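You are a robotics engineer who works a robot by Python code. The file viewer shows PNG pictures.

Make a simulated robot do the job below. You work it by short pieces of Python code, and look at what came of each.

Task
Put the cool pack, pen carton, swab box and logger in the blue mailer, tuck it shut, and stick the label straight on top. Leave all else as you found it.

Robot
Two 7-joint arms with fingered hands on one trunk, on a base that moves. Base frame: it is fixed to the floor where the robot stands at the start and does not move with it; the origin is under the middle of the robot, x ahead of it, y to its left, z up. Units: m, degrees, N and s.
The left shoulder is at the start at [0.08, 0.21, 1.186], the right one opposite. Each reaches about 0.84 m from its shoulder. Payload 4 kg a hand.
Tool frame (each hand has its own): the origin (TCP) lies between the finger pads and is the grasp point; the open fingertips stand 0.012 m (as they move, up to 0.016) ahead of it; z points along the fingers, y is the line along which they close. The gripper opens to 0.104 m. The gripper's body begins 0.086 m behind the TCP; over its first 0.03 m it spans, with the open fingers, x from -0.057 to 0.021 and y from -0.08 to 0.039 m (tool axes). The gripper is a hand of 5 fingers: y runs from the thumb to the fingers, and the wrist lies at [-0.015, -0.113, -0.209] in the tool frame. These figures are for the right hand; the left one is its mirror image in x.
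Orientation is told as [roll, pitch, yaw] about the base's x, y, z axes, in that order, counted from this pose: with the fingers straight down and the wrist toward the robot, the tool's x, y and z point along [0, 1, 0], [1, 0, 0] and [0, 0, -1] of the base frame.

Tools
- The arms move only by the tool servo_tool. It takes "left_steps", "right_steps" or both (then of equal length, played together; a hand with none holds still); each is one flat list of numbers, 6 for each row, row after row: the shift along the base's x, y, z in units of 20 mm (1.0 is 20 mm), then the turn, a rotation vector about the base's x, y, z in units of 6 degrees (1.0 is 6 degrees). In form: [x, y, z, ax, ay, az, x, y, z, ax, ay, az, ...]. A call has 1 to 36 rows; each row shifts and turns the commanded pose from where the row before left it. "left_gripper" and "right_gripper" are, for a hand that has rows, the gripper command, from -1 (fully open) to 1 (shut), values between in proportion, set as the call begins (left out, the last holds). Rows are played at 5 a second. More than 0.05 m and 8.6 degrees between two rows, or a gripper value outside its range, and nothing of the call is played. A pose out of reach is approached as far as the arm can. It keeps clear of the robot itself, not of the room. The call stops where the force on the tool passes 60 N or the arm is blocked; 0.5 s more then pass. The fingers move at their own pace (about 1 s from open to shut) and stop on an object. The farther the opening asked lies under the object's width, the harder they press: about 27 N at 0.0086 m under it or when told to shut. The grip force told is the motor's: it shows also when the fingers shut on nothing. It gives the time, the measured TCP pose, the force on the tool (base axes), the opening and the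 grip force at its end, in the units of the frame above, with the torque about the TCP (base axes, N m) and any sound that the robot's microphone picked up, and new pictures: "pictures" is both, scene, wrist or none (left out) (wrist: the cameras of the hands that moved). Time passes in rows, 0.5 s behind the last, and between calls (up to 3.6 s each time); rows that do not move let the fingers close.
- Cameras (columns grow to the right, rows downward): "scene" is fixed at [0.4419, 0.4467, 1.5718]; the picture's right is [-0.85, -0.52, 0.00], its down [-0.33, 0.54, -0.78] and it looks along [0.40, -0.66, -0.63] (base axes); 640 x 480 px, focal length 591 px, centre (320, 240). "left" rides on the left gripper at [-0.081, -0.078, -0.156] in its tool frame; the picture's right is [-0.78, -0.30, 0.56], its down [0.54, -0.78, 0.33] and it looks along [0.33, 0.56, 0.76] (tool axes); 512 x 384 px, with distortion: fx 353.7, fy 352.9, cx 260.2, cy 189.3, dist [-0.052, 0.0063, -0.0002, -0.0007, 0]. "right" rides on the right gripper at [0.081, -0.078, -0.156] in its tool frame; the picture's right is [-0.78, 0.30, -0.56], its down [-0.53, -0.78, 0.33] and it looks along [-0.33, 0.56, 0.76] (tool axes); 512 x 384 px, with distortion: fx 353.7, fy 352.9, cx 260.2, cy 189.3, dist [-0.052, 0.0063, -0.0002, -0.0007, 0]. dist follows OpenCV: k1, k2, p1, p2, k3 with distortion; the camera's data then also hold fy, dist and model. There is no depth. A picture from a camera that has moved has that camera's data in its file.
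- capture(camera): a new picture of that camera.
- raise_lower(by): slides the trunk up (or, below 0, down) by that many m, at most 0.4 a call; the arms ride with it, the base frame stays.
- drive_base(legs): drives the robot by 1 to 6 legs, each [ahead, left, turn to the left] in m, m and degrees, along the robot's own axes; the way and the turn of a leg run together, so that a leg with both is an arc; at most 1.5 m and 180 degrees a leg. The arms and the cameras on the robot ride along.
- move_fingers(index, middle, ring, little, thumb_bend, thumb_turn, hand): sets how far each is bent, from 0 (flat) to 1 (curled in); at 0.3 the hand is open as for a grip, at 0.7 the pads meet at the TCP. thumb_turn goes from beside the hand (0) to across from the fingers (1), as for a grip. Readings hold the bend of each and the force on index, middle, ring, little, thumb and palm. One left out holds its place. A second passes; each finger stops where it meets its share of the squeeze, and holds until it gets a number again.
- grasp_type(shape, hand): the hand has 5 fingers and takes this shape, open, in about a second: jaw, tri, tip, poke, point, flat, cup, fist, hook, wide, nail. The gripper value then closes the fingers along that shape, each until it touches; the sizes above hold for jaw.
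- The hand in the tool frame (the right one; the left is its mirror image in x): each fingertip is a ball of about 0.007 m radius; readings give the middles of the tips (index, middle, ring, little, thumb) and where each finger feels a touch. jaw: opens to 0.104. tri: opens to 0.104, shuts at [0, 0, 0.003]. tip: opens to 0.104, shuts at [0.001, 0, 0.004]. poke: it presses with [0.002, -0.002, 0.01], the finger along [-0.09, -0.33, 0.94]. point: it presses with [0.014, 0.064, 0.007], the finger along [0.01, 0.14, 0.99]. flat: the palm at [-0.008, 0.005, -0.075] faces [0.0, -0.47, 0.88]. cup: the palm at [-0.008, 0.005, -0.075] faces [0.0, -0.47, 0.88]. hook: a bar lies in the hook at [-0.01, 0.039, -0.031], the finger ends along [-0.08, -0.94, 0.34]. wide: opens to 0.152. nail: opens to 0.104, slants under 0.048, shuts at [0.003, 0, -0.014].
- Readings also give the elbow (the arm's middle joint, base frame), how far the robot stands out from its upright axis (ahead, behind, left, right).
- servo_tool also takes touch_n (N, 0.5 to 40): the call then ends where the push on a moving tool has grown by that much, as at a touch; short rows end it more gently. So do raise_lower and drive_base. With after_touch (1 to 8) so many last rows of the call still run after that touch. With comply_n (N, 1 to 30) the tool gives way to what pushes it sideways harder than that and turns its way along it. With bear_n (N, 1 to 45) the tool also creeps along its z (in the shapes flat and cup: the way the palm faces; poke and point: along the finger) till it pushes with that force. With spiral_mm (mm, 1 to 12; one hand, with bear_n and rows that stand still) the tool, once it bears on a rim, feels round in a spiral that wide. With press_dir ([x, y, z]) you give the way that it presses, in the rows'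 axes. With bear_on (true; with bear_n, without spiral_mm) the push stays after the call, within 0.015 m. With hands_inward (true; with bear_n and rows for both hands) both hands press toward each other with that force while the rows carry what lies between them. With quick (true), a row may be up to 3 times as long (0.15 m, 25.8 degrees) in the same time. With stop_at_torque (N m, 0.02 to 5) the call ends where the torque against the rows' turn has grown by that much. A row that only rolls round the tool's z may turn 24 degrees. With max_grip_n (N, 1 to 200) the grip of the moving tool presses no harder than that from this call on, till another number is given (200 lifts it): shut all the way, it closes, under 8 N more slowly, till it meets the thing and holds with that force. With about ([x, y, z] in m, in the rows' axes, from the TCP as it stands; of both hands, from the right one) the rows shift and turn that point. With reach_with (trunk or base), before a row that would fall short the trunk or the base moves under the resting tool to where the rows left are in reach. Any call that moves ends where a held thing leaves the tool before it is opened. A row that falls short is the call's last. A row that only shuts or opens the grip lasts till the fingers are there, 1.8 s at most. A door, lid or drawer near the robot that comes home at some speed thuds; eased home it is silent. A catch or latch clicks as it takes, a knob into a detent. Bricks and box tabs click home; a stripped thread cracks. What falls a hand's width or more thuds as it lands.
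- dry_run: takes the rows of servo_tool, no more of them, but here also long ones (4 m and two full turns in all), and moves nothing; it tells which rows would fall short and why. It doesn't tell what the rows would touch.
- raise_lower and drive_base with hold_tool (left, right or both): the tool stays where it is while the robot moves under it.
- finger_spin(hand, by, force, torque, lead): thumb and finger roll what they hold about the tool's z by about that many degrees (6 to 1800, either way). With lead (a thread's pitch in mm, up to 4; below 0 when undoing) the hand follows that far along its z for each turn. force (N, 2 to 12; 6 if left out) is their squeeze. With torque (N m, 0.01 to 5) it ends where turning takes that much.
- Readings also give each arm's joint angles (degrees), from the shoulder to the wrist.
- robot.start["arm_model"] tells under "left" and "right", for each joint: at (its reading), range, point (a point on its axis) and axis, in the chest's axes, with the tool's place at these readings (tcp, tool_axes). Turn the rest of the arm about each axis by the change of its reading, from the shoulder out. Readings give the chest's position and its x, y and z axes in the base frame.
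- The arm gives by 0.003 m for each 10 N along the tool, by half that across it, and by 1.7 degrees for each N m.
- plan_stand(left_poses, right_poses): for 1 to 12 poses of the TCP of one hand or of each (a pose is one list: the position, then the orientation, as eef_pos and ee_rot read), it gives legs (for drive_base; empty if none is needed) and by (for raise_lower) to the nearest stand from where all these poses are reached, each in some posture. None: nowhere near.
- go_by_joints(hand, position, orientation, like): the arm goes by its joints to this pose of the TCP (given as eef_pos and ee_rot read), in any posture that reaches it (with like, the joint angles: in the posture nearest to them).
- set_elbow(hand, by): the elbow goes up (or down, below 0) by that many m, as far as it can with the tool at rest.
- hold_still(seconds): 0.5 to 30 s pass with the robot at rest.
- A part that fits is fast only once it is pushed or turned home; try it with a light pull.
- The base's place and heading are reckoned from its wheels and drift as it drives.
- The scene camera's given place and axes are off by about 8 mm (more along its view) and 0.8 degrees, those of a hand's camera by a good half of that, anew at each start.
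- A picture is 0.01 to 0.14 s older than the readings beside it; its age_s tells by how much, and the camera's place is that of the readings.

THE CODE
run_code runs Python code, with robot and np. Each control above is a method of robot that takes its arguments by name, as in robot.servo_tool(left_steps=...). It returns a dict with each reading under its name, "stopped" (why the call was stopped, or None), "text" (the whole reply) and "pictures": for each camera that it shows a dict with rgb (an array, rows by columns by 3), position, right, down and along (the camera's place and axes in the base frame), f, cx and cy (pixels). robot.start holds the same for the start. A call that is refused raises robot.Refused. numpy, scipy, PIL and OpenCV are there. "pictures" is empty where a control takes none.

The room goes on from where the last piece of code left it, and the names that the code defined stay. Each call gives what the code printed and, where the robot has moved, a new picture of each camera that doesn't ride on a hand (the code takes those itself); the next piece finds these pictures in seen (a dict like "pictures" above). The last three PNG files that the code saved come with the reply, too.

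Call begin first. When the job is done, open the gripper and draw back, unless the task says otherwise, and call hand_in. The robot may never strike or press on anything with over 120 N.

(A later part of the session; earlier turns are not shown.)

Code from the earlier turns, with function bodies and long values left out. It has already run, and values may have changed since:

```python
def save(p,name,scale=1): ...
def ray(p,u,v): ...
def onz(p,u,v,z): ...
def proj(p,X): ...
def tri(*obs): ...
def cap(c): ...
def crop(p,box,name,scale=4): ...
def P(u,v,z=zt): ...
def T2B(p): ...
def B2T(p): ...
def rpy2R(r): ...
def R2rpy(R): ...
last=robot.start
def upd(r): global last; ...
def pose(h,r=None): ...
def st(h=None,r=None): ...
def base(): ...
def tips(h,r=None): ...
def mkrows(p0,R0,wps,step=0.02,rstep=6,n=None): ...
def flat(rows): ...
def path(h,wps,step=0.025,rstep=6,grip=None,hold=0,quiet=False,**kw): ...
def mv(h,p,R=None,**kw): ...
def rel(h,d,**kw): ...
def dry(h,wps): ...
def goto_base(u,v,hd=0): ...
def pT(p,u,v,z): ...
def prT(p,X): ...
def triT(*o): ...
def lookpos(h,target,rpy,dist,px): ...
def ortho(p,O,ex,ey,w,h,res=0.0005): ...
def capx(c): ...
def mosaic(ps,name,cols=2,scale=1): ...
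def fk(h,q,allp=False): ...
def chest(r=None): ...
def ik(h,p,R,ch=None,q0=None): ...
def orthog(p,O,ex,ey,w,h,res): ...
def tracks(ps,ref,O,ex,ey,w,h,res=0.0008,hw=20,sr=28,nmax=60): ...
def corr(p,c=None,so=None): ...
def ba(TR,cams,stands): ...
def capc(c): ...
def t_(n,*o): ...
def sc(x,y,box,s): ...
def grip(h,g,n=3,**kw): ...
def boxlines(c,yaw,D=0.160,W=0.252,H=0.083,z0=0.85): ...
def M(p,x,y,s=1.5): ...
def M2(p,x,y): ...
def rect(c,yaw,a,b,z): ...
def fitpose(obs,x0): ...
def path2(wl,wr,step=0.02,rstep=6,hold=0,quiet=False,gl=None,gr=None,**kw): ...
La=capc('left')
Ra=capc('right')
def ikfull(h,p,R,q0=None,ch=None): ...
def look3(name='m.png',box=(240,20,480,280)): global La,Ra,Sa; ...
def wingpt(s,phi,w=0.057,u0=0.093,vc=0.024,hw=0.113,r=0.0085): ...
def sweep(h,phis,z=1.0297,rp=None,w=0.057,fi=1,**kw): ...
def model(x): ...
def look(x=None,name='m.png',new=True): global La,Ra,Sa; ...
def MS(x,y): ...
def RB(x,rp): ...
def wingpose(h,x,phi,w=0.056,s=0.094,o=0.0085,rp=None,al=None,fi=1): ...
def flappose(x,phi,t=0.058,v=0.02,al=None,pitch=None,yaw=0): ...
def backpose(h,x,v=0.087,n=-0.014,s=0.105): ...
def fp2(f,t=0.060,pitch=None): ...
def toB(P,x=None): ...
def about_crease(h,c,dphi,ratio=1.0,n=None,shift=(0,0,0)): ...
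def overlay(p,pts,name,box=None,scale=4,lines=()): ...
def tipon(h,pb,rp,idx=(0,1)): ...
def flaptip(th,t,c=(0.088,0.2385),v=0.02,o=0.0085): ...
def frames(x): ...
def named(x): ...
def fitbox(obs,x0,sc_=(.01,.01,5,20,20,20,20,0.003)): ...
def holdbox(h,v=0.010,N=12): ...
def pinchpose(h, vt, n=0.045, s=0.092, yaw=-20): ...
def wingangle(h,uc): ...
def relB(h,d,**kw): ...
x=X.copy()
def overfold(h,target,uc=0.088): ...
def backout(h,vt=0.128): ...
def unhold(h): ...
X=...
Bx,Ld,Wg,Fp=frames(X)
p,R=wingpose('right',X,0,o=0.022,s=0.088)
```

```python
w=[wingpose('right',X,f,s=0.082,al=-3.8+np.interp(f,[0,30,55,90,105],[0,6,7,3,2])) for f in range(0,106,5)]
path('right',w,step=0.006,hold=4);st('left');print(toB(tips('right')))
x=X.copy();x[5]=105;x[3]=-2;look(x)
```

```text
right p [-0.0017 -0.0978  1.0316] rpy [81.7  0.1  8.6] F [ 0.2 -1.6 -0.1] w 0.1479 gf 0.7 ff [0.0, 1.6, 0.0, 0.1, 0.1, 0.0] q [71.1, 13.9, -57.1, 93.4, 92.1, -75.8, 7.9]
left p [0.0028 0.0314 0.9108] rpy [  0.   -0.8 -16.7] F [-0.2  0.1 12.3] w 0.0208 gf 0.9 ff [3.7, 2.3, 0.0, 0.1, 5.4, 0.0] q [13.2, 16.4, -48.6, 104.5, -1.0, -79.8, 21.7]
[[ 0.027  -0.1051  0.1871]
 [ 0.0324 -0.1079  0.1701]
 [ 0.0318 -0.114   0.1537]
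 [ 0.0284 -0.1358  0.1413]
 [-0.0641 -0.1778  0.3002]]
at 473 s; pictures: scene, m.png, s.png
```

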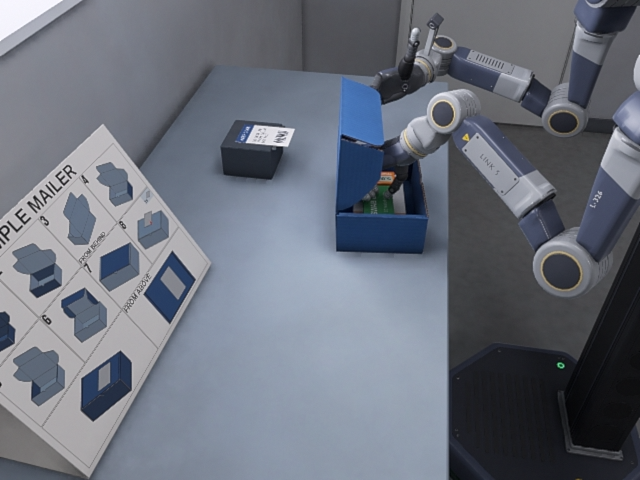

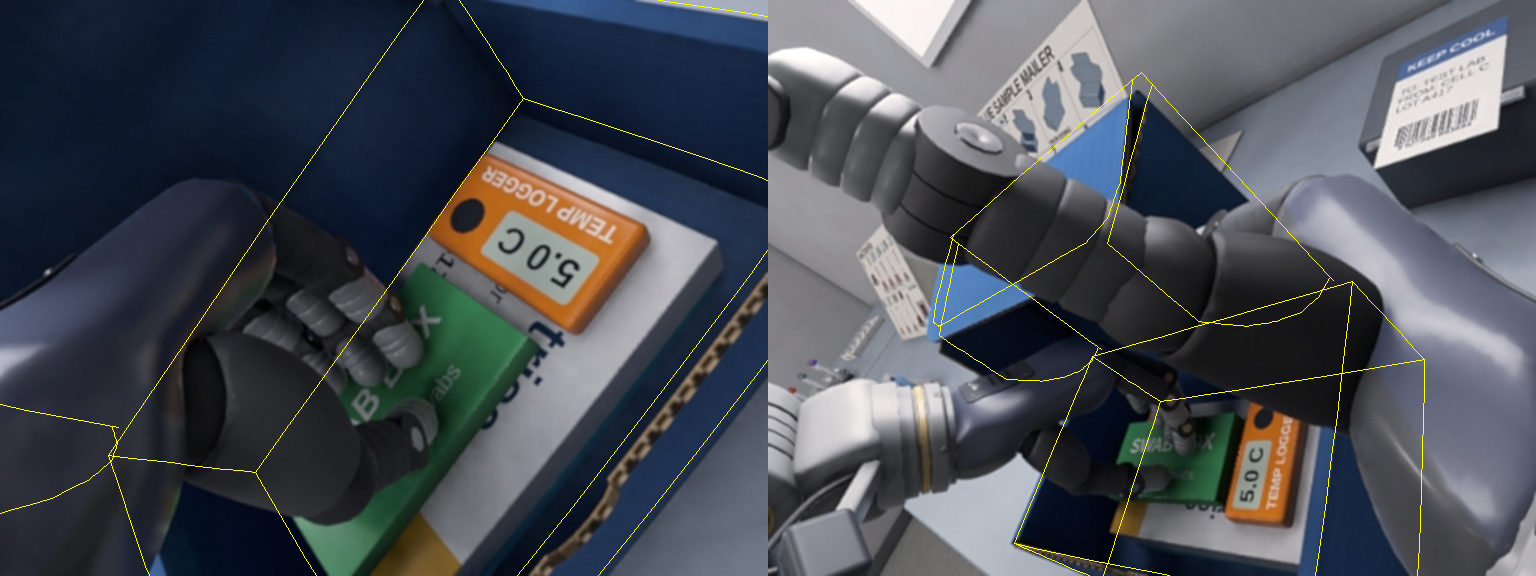

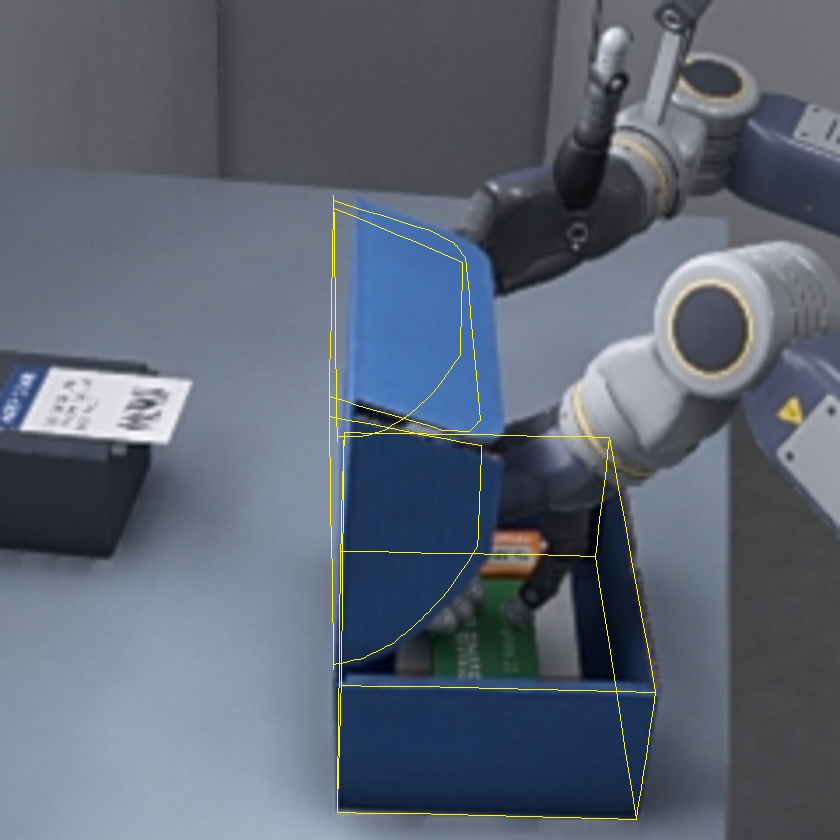

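```python
path('right',[wingpose('right',X,f,s=0.082,al=0) for f in [95,80,65,50]],step=0.008,quiet=True)
relB('right',[0.0,-0.05,0],step=0.012,quiet=True)
upd(robot.grasp_type(shape='jaw',hand='right'));grip('right',-1,n=4)
look(None)
```

```text
right p [ 0.0254 -0.1918  1.0305] rpy [82.4 -0.1  8.7] F [-1.  -0.8  0.8] w 0.0971 gf 0.2 ff [0.1, 0.0, 0.0, 0.0, 0.1, 0.0] q [68.5, 28.4, -51.1, 77.3, 104.7, -81.2, 1.9]
at 479 s; pictures: scene, m.png, s.png
```

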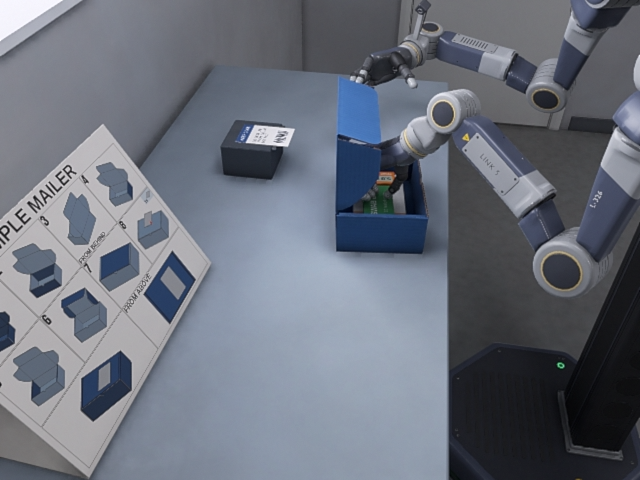

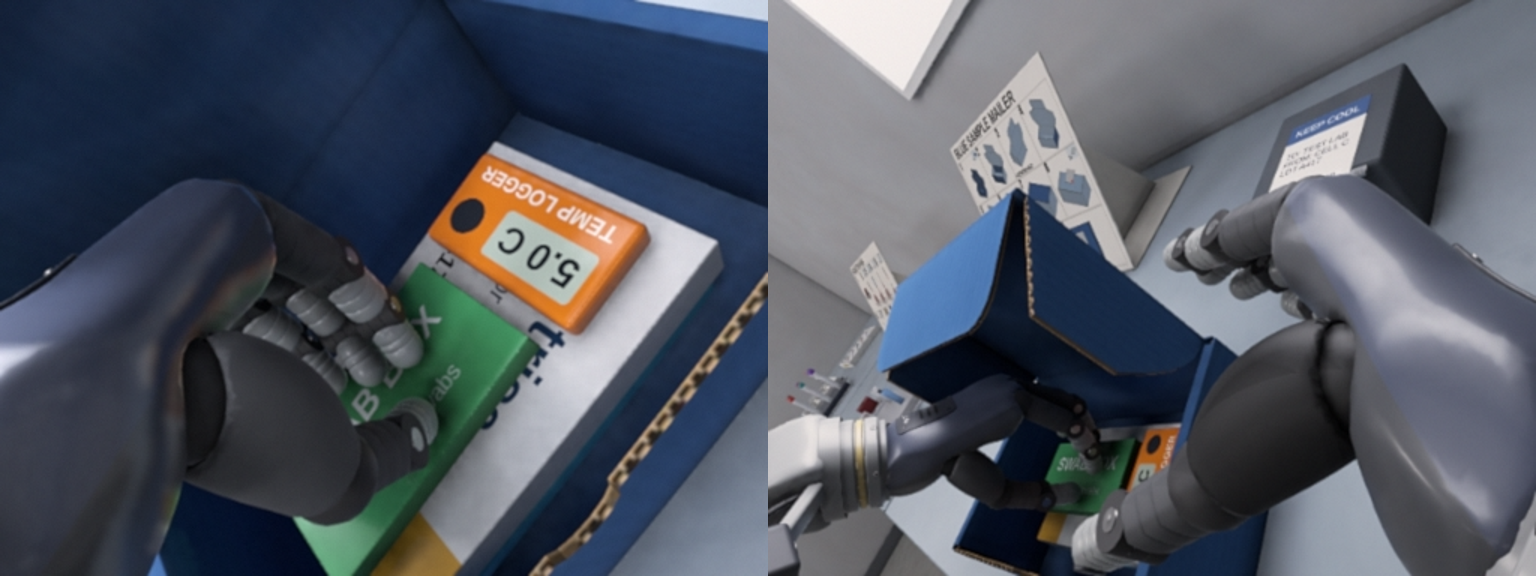

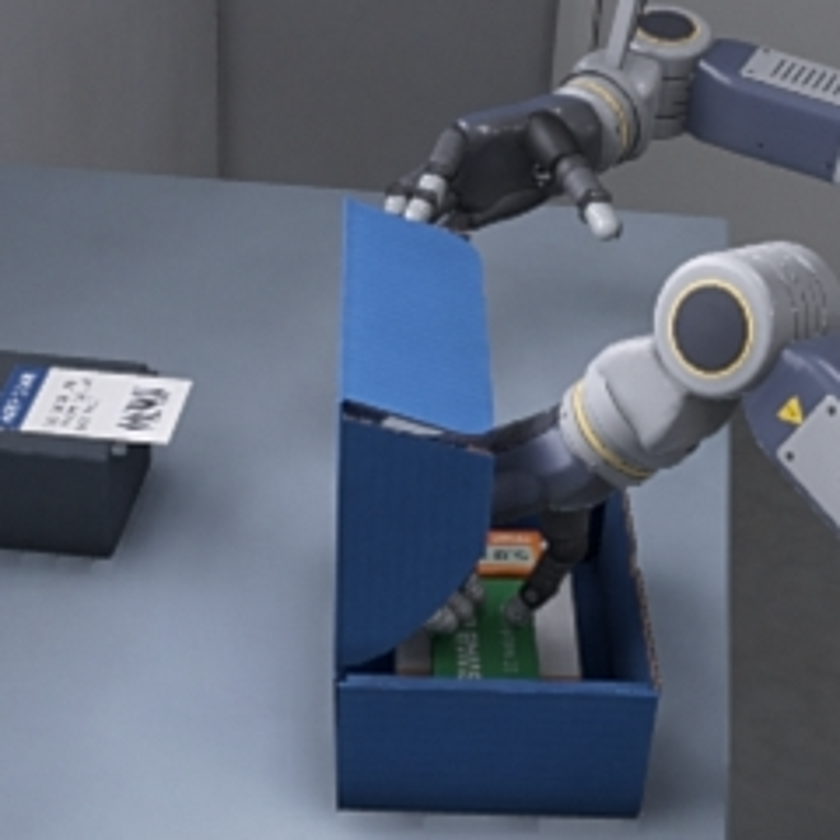

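```python
X=fitbox([('BLb',MS(337,808)),('FLb',MS(637,819)),('lidL',MS(340,402)),('lidR',MS(346,199)),('hingeL',MS(338,680)),('wingL',MS(494,456)),('lidR',M(Ra,1018,192)),('wingR',M(Ra,1030,315)),('wingbR',M(Ra,1115,375)),('hingeR',M(Ra,1205,341)),('lidL',M(Ra,897,287)),('flapL',M(Ra,880,368)),('flapR',M(Ra,975,330))],[0.0102,0.0155,8.5,0,99,72,110,0.002],(.002,.002,1,20,20,20,20,0.003))
uc=toB(frames(X)[1](0.092,0))[0];print(uc)
grip('right',0.2,n=3,max_grip_n=20)
mv('right',*pinchpose('right',0.165,n=0.041,s=0.09),step=0.008,touch_n=3);print(toB(tips('right')))
mv('right',*pinchpose('right',0.118,n=0.042,s=0.09),step=0.004,touch_n=5,hold=2);print(toB(tips('right')),wingangle('right',uc))
x=X.copy();x[5]=wingangle('right',uc)[0];look(x)
```

```text
fit [  0.0068   0.0145   7.0174  -0.466   93.5398  67.5702 107.9875   0.0049] res [ 0.   0.  -0.2  0.3 -0.1 -0.8  2.  -1.7 -0.8 -4.2 -0.4  0.1 -4.  -0.1 -2.5 -0.5  1.8  0.6 -1.8  0.   0.3  2.1 -0.7  0.1  0.9 -7.7]
0.08361322820849715
right p [ 0.0254 -0.1918  1.0304] rpy [82.4 -0.1  8.7] F [0.5 0.  0.1] w 0.0402 gf 0.2 ff [0.0, 0.0, 0.0, 0.0, 0.0, 0.1] q [68.5, 28.4, -51.1, 77.3, 104.7, -81.2, 1.9]
right p [ 0.0958 -0.1351  1.0259] rpy [86.1  0.4 27.1] F [ 0.1  0.1 -0.3] w 0.0402 gf 0.1 ff [0.0, 0.0, 0.1, 0.0, 0.1, 0.0] q [37.0, 49.0, -46.9, 40.8, 120.9, -87.9, -11.3]
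[[ 0.0948 -0.1454  0.1818]
 [ 0.0952 -0.1465  0.1645]
 [ 0.0977 -0.1508  0.1487]
 [ 0.1032 -0.1628  0.1343]
 [ 0.0419 -0.1662  0.1759]]
right p [ 0.09   -0.0886  1.025 ] rpy [86.1  0.4 27.1] F [ 1.1 -0.9  0.1] w 0.0424 gf 0.0 ff [0.4, 0.0, 0.0, 0.0, 1.0, 0.1] q [35.9, 45.2, -49.1, 48.4, 120.3, -81.1, -8.5]
[[ 0.0948 -0.0985  0.1809]
 [ 0.0953 -0.0996  0.1636]
 [ 0.0977 -0.1039  0.1478]
 [ 0.1032 -0.1158  0.1334]
 [ 0.0419 -0.1192  0.175 ]] (np.float64(94.49990753313415), np.float64(0.04213700957759935))
at 490 s; pictures: scene, m.png, s.png
```

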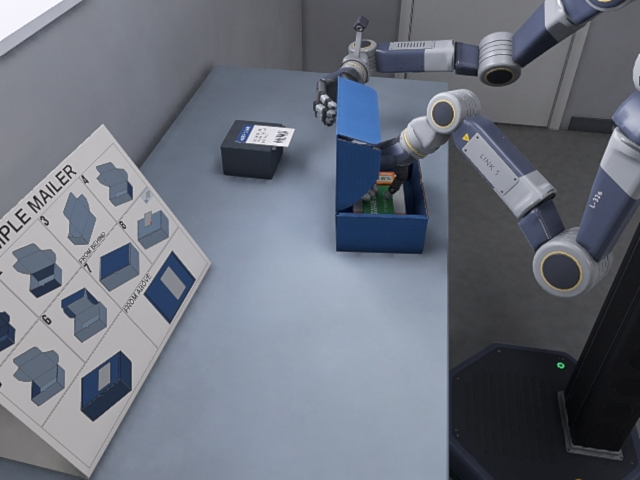

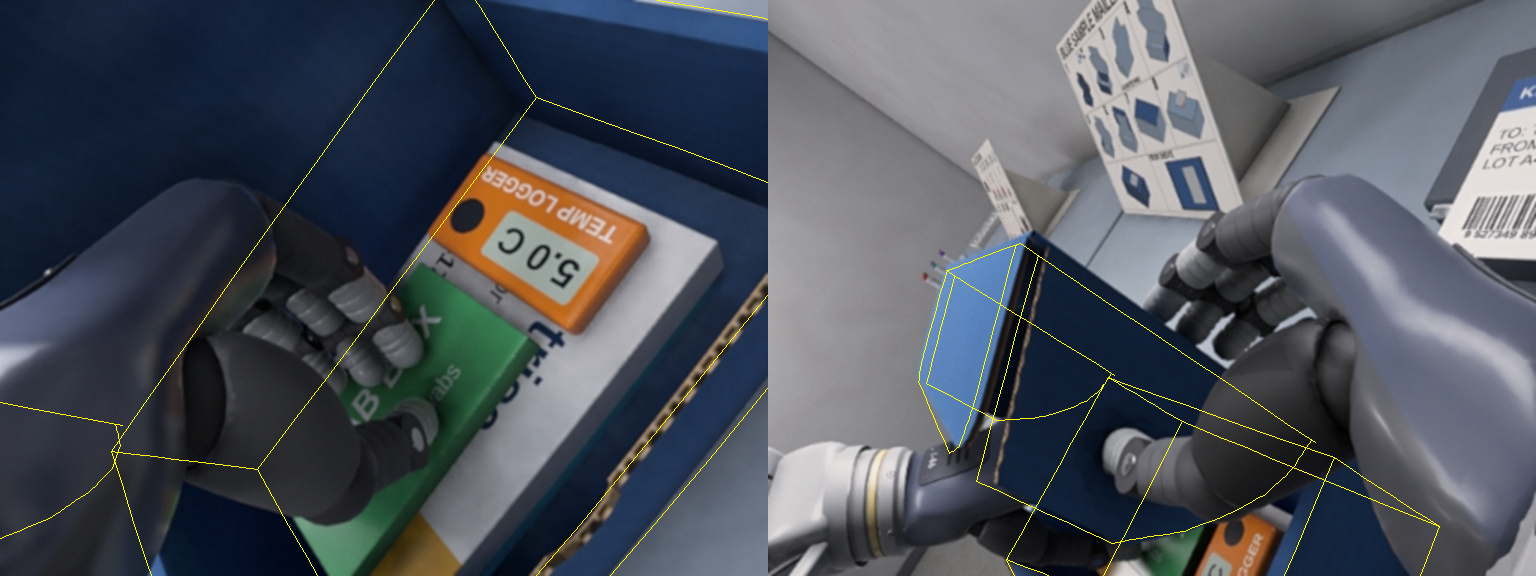

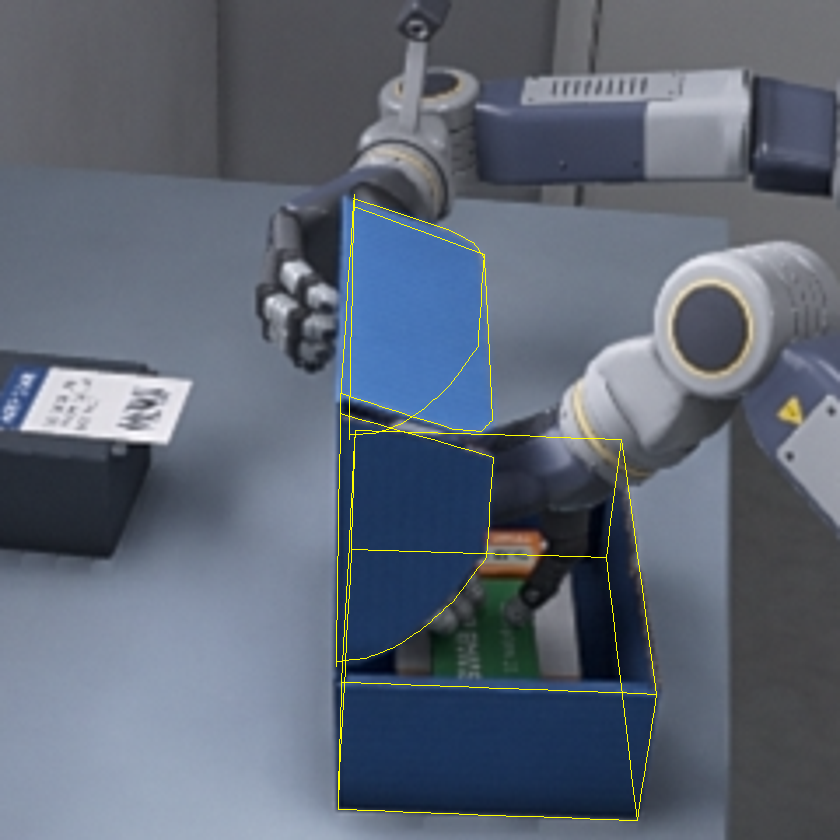

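```python
overfold('right',135,uc=0.0865);st('right')
x[5]=135;look(x,'m0.png')
backout('right',0.126)
x[5]=98;look(x)
```

```text
[ 0.0412 -0.0905  0.1759] (np.float64(127.20399269913379), np.float64(0.05057299105767308))
[ 0.0444 -0.0865  0.1759] (np.float64(133.17580586466127), np.float64(0.04976456020248063)) [1.3, 0.6, 1.2, 0.0, 2.3, 0.0]
[ 0.0411 -0.0833  0.1759] (np.float64(133.28005795468832), np.float64(0.054261063375963606)) [0.0, 0.2, 0.8, 0.1, 2.1, 0.1]
[ 0.0417 -0.0796  0.1775] (np.float64(136.48682632155283), np.float64(0.05591591662011643)) [0.1, 0.2, 0.6, 0.0, 2.0, 0.0]
right p [ 0.0855 -0.0484  1.0274] rpy [86.1  0.4 27.2] F [ 1.  -2.8  0. ] w 0.0405 gf 1.1 ff [0.1, 0.2, 0.6, 0.0, 2.0, 0.0] q [33.4, 42.5, -49.1, 53.5, 118.5, -75.9, -6.2]
right p [ 0.0908 -0.0861  1.0246] rpy [86.1  0.4 26.9] F [-0.3  1.2 -0.5] w 0.0412 gf 0.2 ff [0.1, 0.0, 0.1, 0.0, 0.1, 0.0] q [35.8, 45.1, -49.3, 48.7, 120.4, -80.7, -8.4]
STOPPED stopped in row 10 (right hand): the held thing left the tool; the commanded pose is now the measured one
[[ 0.0966 -0.1045  0.1813]
 [ 0.0961 -0.1054  0.1637]
 [ 0.0975 -0.108   0.147 ]
 [ 0.1046 -0.1207  0.133 ]
 [ 0.0423 -0.1249  0.1754]] [0.1, 0.0, 0.0, 0.0, 0.1, 0.0]
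at 499 s; pictures: scene, m0.png, m.png, s.png
```

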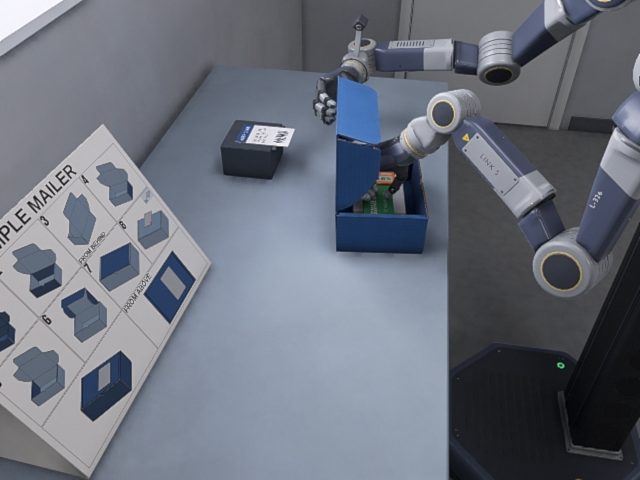

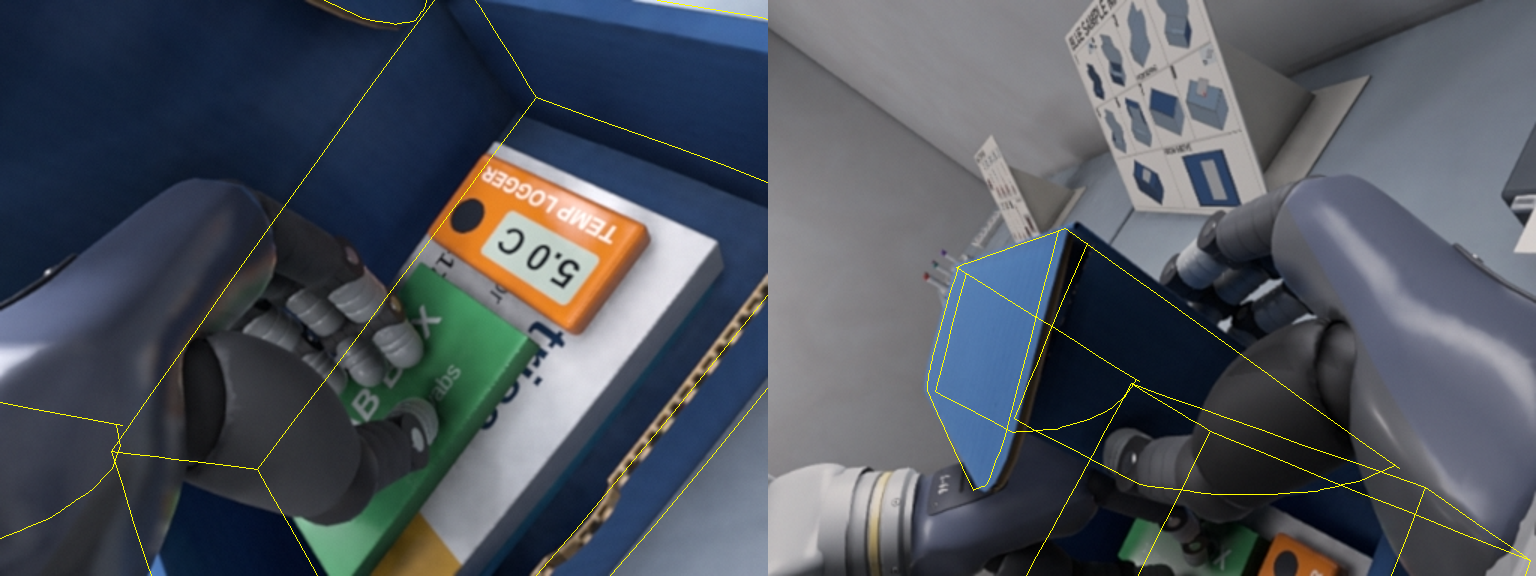

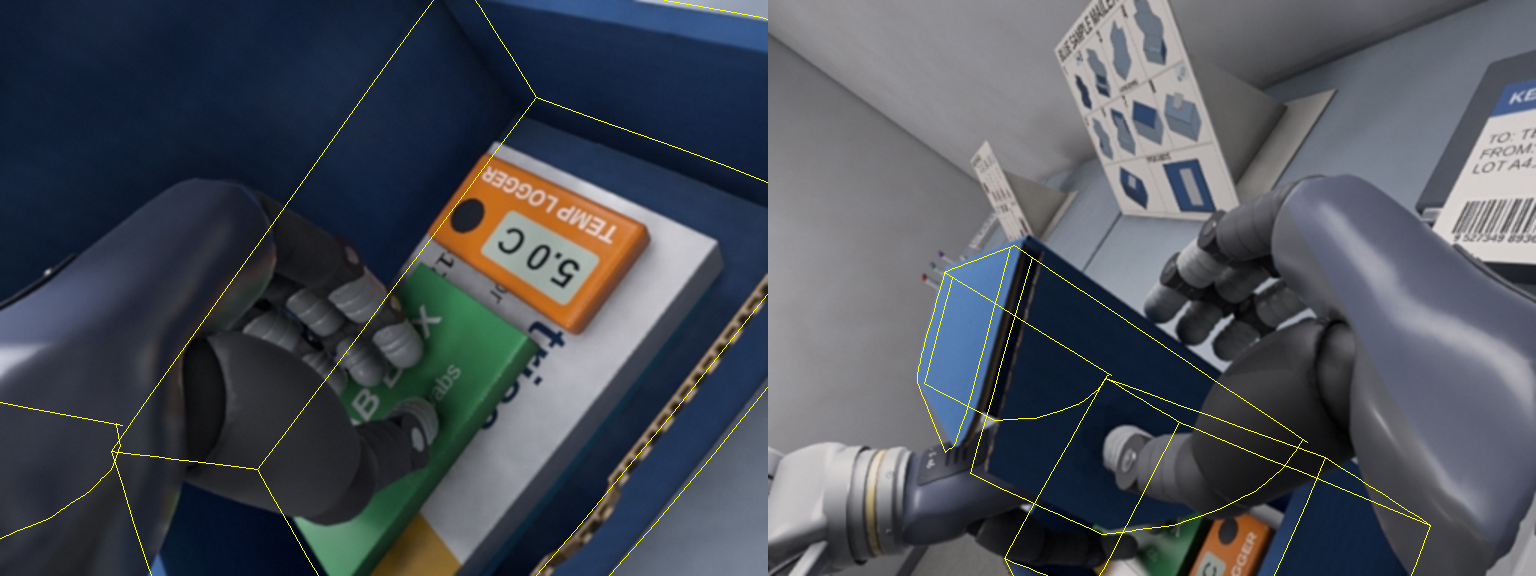

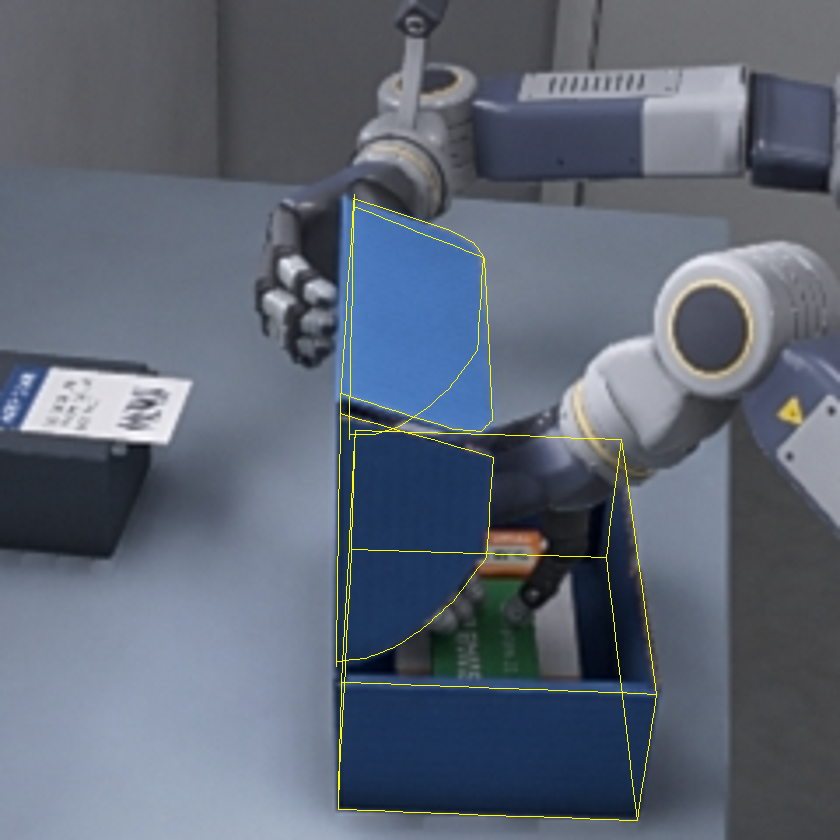

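```python
relB('right',[0.004,-0.06,0],step=0.01,quiet=True)
path('right',[([0.0,-0.22,1.06],[55,-10,25]),([-0.07,-0.2,1.07],[15,-22,32])],grip=-1,quiet=True)
unhold('left')
mv('left',[-0.08,0.25,1.07],[-18,-22,-28],grip=-1,hold=1)
look(None)
```

```text
left p [-0.0812  0.2528  1.0696] rpy [-18.  -21.9 -27.5] F [-1.1 -0.5 -0.1] w 0.0966 gf 0.0 ff [0.0, 0.1, 0.1, 0.1, 0.0, 0.0] q [58.3, 15.4, -11.8, 122.6, 72.5, -108.8, -26.4]
at 510 s; pictures: scene, m.png, s.png
```

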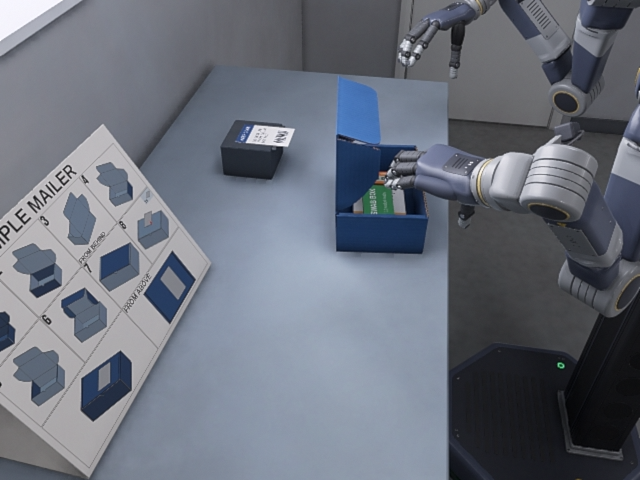

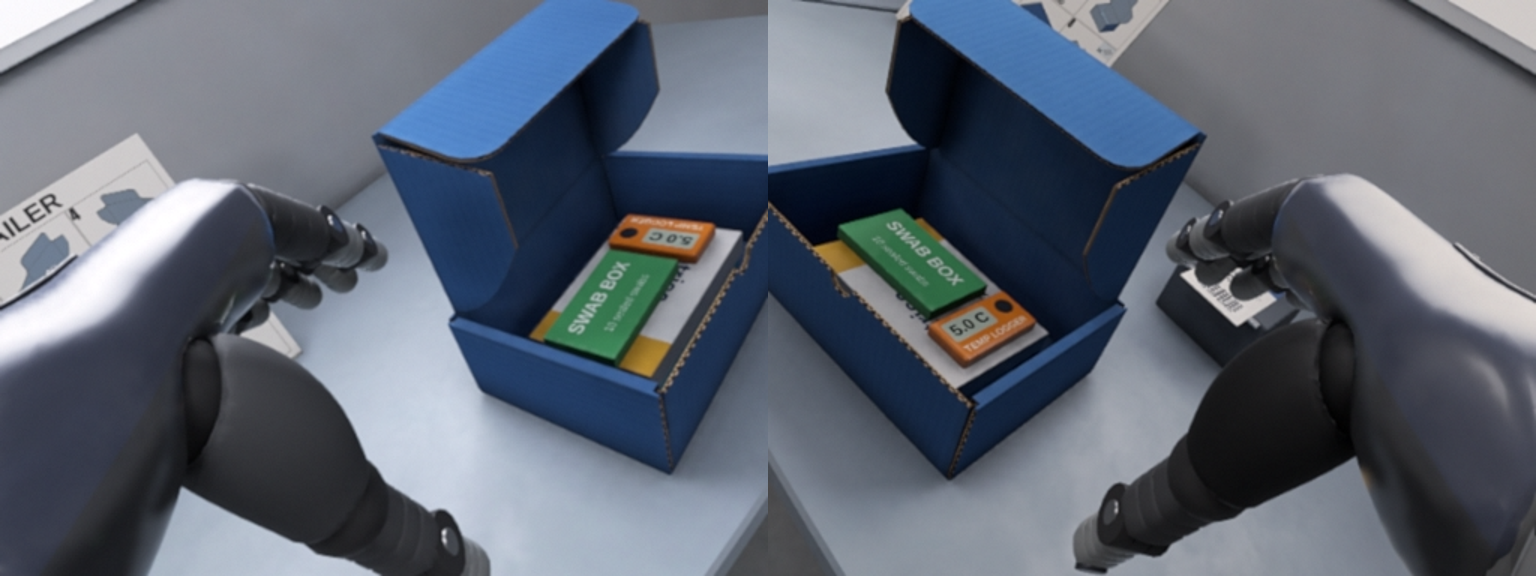

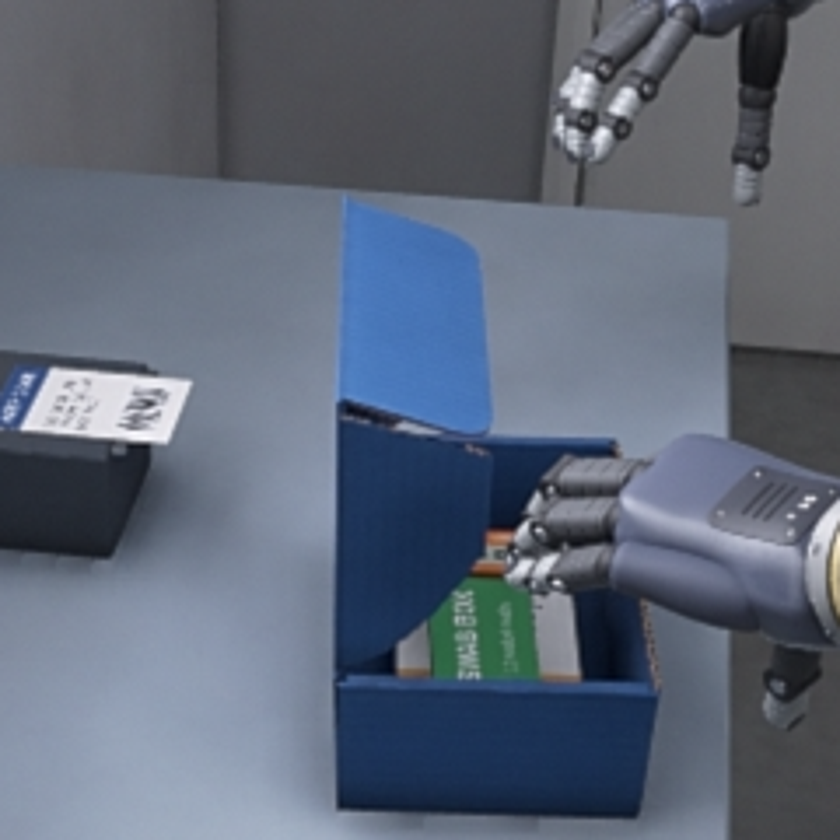

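```python
X=fitbox([('BLb',MS(337,808)),('FLb',MS(637,819)),('lidL',MS(339,402)),('lidR',MS(345,197)),('hingeL',MS(338,680)),('wingL',MS(491,454)),('lidL',M(La,374,136)),('wingL',M(La,490,173)),('wingbL',M(La,516,247)),('BLb',M(La,481,390)),('FLb',M(La,670,474)),('hingeR',M(La,604,155)),('wingR',M(La,650,22)),('wingbR',M(La,659,90)),('lidR',M(Ra,1205,135)),('FRb',M(Ra,950,479)),('BRb',M(Ra,1090,372)),('hingeL',M(Ra,930,147)),('hingeR',M(Ra,1119,300)),('wingR',M(Ra,1115,186)),('wingbR',M(Ra,1085,255)),('wingbL',M(Ra,887,92)),('wingL',M(Ra,898,20)),('flapL',M(La,473,159)),('flapR',M(Ra,1135,167))],[0.0102,0.0155,8.5,0,98,96,109,0.002])
Bx,Ld,Wg,Fp=frames(X)
def handsph(h,p,R,g=0.02):
    s=1 if h=='right' else -1;y=g/2+0.007
    P=[((0.006,y,0.004),.008),((-0.027,y,0),.008),((0,-y,0.003),.009),((0.006,y*0.6+0.025,-0.03),.011),((-0.04,y*0.6+0.025,-0.04),.011),((0,-0.045,-0.06),.02),((0.0,0.02,-0.08),.024),((-0.035,0.02,-0.085),.024),((-0.017,-0.025,-0.11),.04),((-0.015,-0.065,-0.15),.045),((-0.015,-0.113,-0.209),.06),((0.081,-0.078,-0.156),.03)]
    return [(p+R@np.array([a[0]*s,a[1],a[2]]),r) for a,r in P]
def gap(A,B): return min(np.linalg.norm(a-b)-r-q for a,r in A for b,q in B)
def lidpose(al,s=0.135,v=-0.005,rp=(0,0,0),g=0.104,o=0.0085):
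    x=X.copy();x[3]=al;R=RB(X,rp)
    return frames(x)[1](s,v,-o)-R@np.array([-0.011,g/2+0.007,0.004]),R
Rs=RB(X,[-35,-35,-20]);ps=Bx(-0.0895,0.03,0.04)-Rs@np.array([0.002,0.017,0.004])
print(ikfull('left',ps,Rs));print([(toB(c).round(3),r) for c,r in handsph('left',ps,Rs)])
q=None
for al in [0,20,45,70,90]:
    rp=[0,np.interp(al,[0,45,90],[0,0,5]),np.interp(al,[0,90],[0,35])]
    p,R=lidpose(al,rp=rp);o=ikfull('right',p,R,q);q=o[0];print(al,toB(p),*o,gap(handsph('left',ps,Rs),handsph('right',p,R,0.104)))
```

```text
fit [  0.009    0.0166   8.3076  -1.1621  99.8683  96.3294 108.9953   0.0034] res [ 0.2  1.3  0.   0.3 -0.   0.4 -0.5 -0.3 -0.  -3.  -0.3 -1.7 -2.3 -1.5 -1.6 -3.4 -0.2 -0.2 -0.7  1.1 -0.7  0.7 -5.7 -0.7 -2.1 -4.4 -0.6 -1.5 -3.2  0.5  1.3
  3.6 -0.1  1.6  1.8  3.7 -2.6 -0.7  0.2 -0.3 -1.5  1.9 -3.   4.1 -2.3  2.4  1.  -2.3 -9.2  1.2]
(array([ 54., -40., -24., 105.,  71., -66., -81.]), 0.0, 'elbow', array([-0.501,  0.062,  1.048]), 'wrist', array([-0.253,  0.205,  0.955]))
[(array([-0.094,  0.025,  0.044]), 0.008), (array([-0.076,  0.049,  0.031]), 0.008), (array([-0.117,  0.039,  0.022]), 0.009), (array([-0.089,  0.043,  0.077]), 0.011), (array([-0.064,  0.081,  0.062]), 0.011), (array([-0.154,  0.091,  0.048]), 0.02), (array([-0.109,  0.087,  0.099]), 0.024), (array([-0.09 ,  0.113,  0.086]), 0.024), (array([-0.141,  0.131,  0.085]), 0.04), (array([-0.183,  0.169,  0.09 ]), 0.045), (array([-0.234,  0.224,  0.102]), 0.06), (array([-0.251,  0.114,  0.132]), 0.03)]
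0 [0.0309 0.006  0.225 ] [   9.   64.  -61.   99.   30. -102.   55.] 0.0 elbow [-0.115 -0.256  1.126] wrist [-0.072 -0.003  1.283] 0.1348152435417241
20 [-0.0167 -0.0021  0.2198] [  15.   60.  -63.  111.   33. -103.   51.] 0.0 elbow [-0.133 -0.28   1.109] wrist [-0.114 -0.033  1.279] 0.12305335569452942
45 [-0.0676 -0.0123  0.1915] [ 25.  53. -70. 122.  33. -99.  44.] 0.0 elbow [-0.169 -0.313  1.081] wrist [-0.153 -0.067  1.253] 0.11471995511448936
70 [-0.0998 -0.0221  0.147 ] [ 38.  46. -82. 125.  34. -91.  33.] 0.0 elbow [-0.219 -0.344  1.056] wrist [-0.164 -0.092  1.21 ] 0.06197897675519603
90 [-0.1078 -0.0295  0.1036] [ 47.  44. -91. 121.  36. -82.  22.] 0.0 elbow [-0.247 -0.362  1.051] wrist [-0.149 -0.105  1.171] 0.02716214643124052
at 510 s; pictures: none, as the robot has not moved
```

```python
Rs=RB(X,[-45,-15,0]);ps=Bx(-0.095,0.035,0.035)-Rs@np.array([0.011,0.0596,0.004])
print(ikfull('left',ps,Rs));print([(toB(c).round(3),r) for c,r in handsph('left',ps,Rs,0.104)]);print(toB(ps+np.array(last['left_fingertips'])@Rs.T))
def lidrp(al): return [0,0,np.interp(al,[0,30,90],[0,5,30])]
q=None
for al in [0,20,45,70,90]:
    p,R=lidpose(al,v=0.0,rp=lidrp(al));o=ikfull('right',p,R,q);q=o[0];print(al,toB(p),*o,gap(handsph('left',ps,Rs,0.104),handsph('right',p,R,0.104)))
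wl=[(ps+[-0.03,0.06,0.08],Rs),(ps+[-0.02,0.0,0.01],Rs)]
dry('left',wl);
```

```text
(array([ 55., -59., -20., 113.,  63., -56., -67.]), 0.0, 'elbow', array([-0.532,  0.01 ,  1.128]), 'wrist', array([-0.315,  0.158,  0.982]))
[(array([-0.099,  0.023,  0.046]), 0.008), (array([-0.093,  0.049,  0.027]), 0.008), (array([-0.212,  0.028,  0.013]), 0.009), (array([-0.104,  0.047,  0.07 ]), 0.011), (array([-0.097,  0.087,  0.045]), 0.011), (array([-0.21 ,  0.072,  0.059]), 0.02), (array([-0.151,  0.087,  0.09 ]), 0.024), (array([-0.145,  0.115,  0.069]), 0.024), (array([-0.196,  0.12 ,  0.087]), 0.04), (array([-0.243,  0.147,  0.105]), 0.045), (array([-0.3  ,  0.188,  0.133]), 0.06), (array([-0.274,  0.083,  0.172]), 0.03)]
[[-0.0991  0.0238  0.0478]
 [-0.0958  0.0352  0.0353]
 [-0.0925  0.05    0.0264]
 [-0.0987  0.0721  0.0261]
 [-0.2122  0.0284  0.0132]]
0 [0.0309 0.011  0.225 ] [   8.   64.  -61.   99.   30. -102.   55.] 0.0 elbow [-0.114 -0.251  1.126] wrist [-0.075  0.002  1.283] 0.15344227717257738
20 [-0.0163  0.0076  0.2198] [  11.   61.  -63.  109.   30. -106.   56.] 0.0 elbow [-0.125 -0.263  1.113] wrist [-0.117 -0.013  1.28 ] 0.13547060440855183
45 [-0.0681 -0.0007  0.1915] [  20.   53.  -70.  121.   29. -103.   53.] 0.0 elbow [-0.16  -0.295  1.081] wrist [-0.161 -0.047  1.251] 0.108949113588768
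70 [-0.1015 -0.0116  0.1442] [ 36.  47. -86. 126.  27. -90.  43.] 0.0 elbow [-0.21  -0.341  1.061] wrist [-0.178 -0.078  1.204] 0.07526738085188184
90 [-0.1102 -0.02    0.0985] [  50.   47. -101.  124.   27.  -75.   34.] 0.0 elbow [-0.247 -0.379  1.065] wrist [-0.174 -0.102  1.157] 0.03896345144028442
left hand would fall short: row 6, 7 (row 6: the arm would meet the robot's body; short by 0.036 m and 0.0 degrees; another posture of the arm reaches the last pose; with reach_with the robot looks for a place from which the rows are in reach)
left fingertips at the last pose, as now bent (base frame): [[0.738, -0.459, 0.908], [0.735, -0.447, 0.895], [0.731, -0.433, 0.887], [0.714, -0.417, 0.887], [0.638, -0.511, 0.873]]
at 512 s; pictures: scene
```

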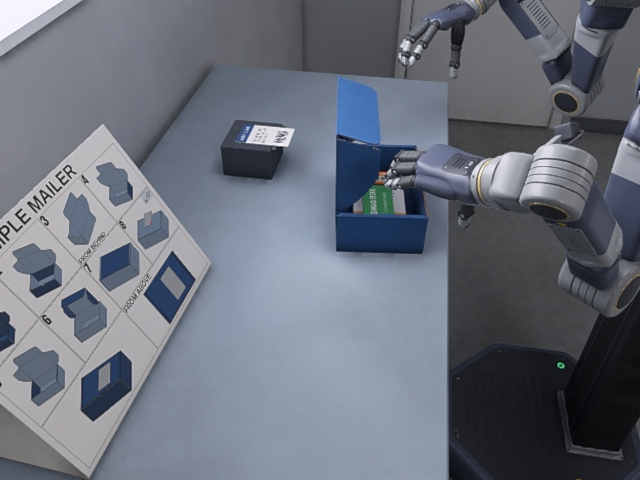

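```python
r=upd(robot.drive_base(legs=[[-0.08,0,0]]));print(base());st()
print(ikfull('left',ps,Rs))
wl=[(ps+[-0.02,0.08,0.10],Rs),(ps+[-0.015,0.0,0.01],Rs),(ps,Rs)]
dry('left',wl);
look(X)
```

```text
(array([-0.5335,  0.0134]), np.float64(-0.1999999999999993))
left p [-0.1739  0.2535  1.0725] rpy [-17.6 -22.6 -27.6] F [-1.  -0.3  0.1] w 0.0966 gf 0.1 ff [0.0, 0.0, 0.0, 0.1, 0.0, 0.1] q [58.2, 15.4, -11.8, 122.6, 72.4, -108.7, -26.4]
right p [-0.1608 -0.1984  1.0733] rpy [ 14.8 -22.7  31.8] F [-1.6  0.1  0.7] w 0.1018 gf 0.1 ff [0.1, 0.0, 0.0, 0.1, 0.0, 0.0] q [90.5, 26.5, -59.3, 123.4, 78.7, -89.1, -21.8]
(array([ 54., -40., -37., 106.,  49., -44., -41.]), 0.0, 'elbow', array([-0.596,  0.067,  1.046]), 'wrist', array([-0.317,  0.158,  0.983]))
every row is in reach
left fingertips at the last pose, as now bent (base frame): [[0.764, -0.447, 0.894], [0.761, -0.436, 0.882], [0.756, -0.421, 0.873], [0.74, -0.406, 0.873], [0.663, -0.5, 0.861]]
at 516 s; pictures: scene, m.png, s.png
```

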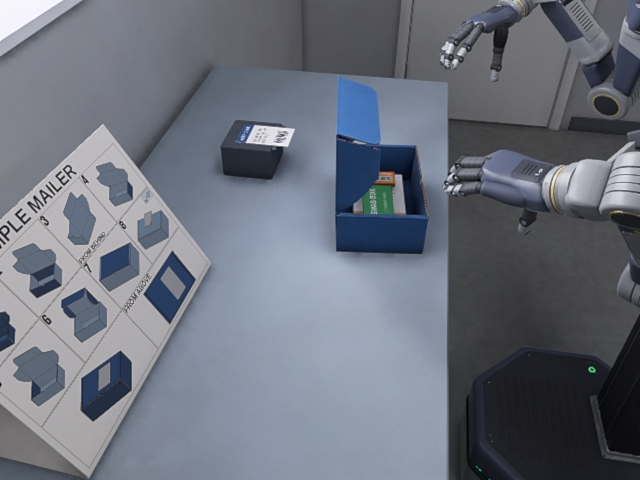

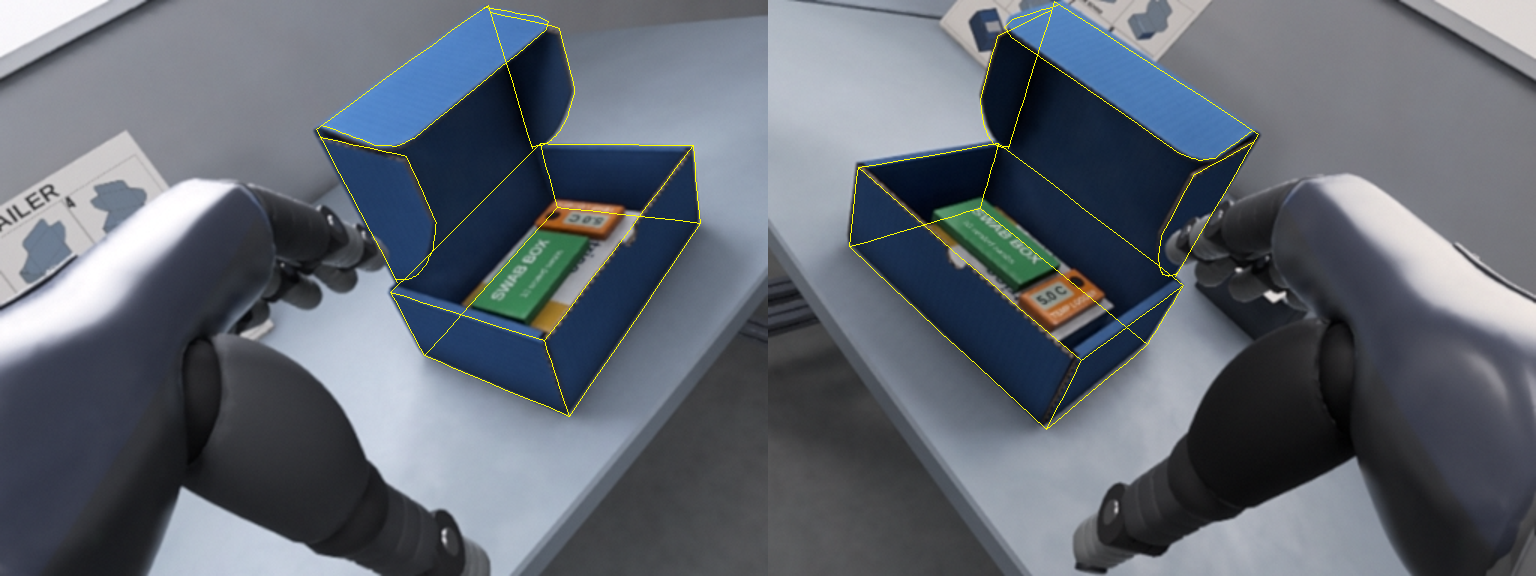

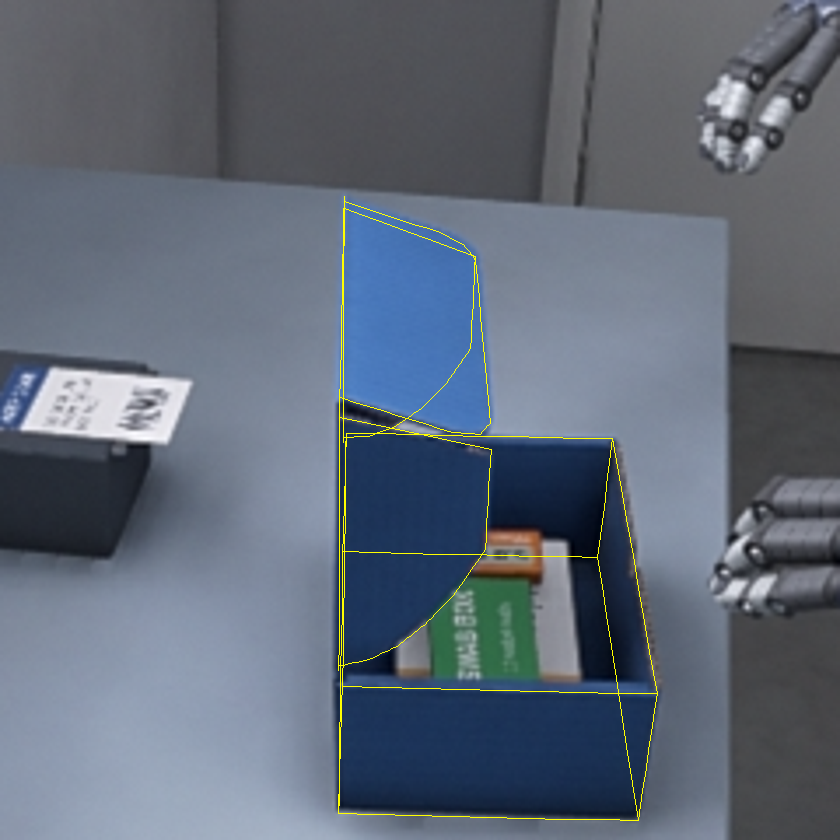

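```python
path('left',wl[:2],quiet=True)
mv('left',ps+[0.004,0,0],Rs,step=0.003,touch_n=2,hold=2);print(toB(tips('left')))
p,R=lidpose(-1,s=0.132,v=0.0,o=0.02)
path('right',[([-0.08,-0.10,1.14],RB(X,[0,-10,10])),(p+[0,0,0.06],R)],quiet=True)
mv('right',p,R,step=0.008,touch_n=3,hold=1);print(toB(tips('right')))
look(X)
```

```text
left p [-0.1473  0.0237  0.8788] rpy [-44.9 -15.    8.3] F [-0.6 -0.3  0.5] w 0.0966 gf 0.1 ff [0.0, 0.5, 0.0, 0.0, 0.0, 0.0] q [19.5, -29.7, -24.0, 107.3, 47.4, -27.6, -18.7]
STOPPED stopped in row 6 (left hand): the force on the tool changed by as much as was asked; the commanded pose now lies on the row's line, as far along as the tool got
[[-0.0974  0.0234  0.0468]
 [-0.0941  0.0348  0.0343]
 [-0.0908  0.0496  0.0255]
 [-0.0971  0.0717  0.0251]
 [-0.2106  0.028   0.0122]]
right p [0.052  0.0336 1.0715] rpy [ 0.3 -0.1  8.4] F [-0.8  0.1  0.7] w 0.1018 gf 0.1 ff [0.0, 0.0, 0.0, 0.1, 0.0, 0.0] q [7.6, 72.7, -63.9, 77.9, 37.3, -86.3, 49.0]
[[ 0.1037  0.0175  0.218 ]
 [ 0.1041 -0.0002  0.2173]
 [ 0.1045 -0.0178  0.2215]
 [ 0.1015 -0.032   0.2412]
 [-0.0139  0.011   0.2188]]
at 531 s; pictures: scene, m.png, s.png
```

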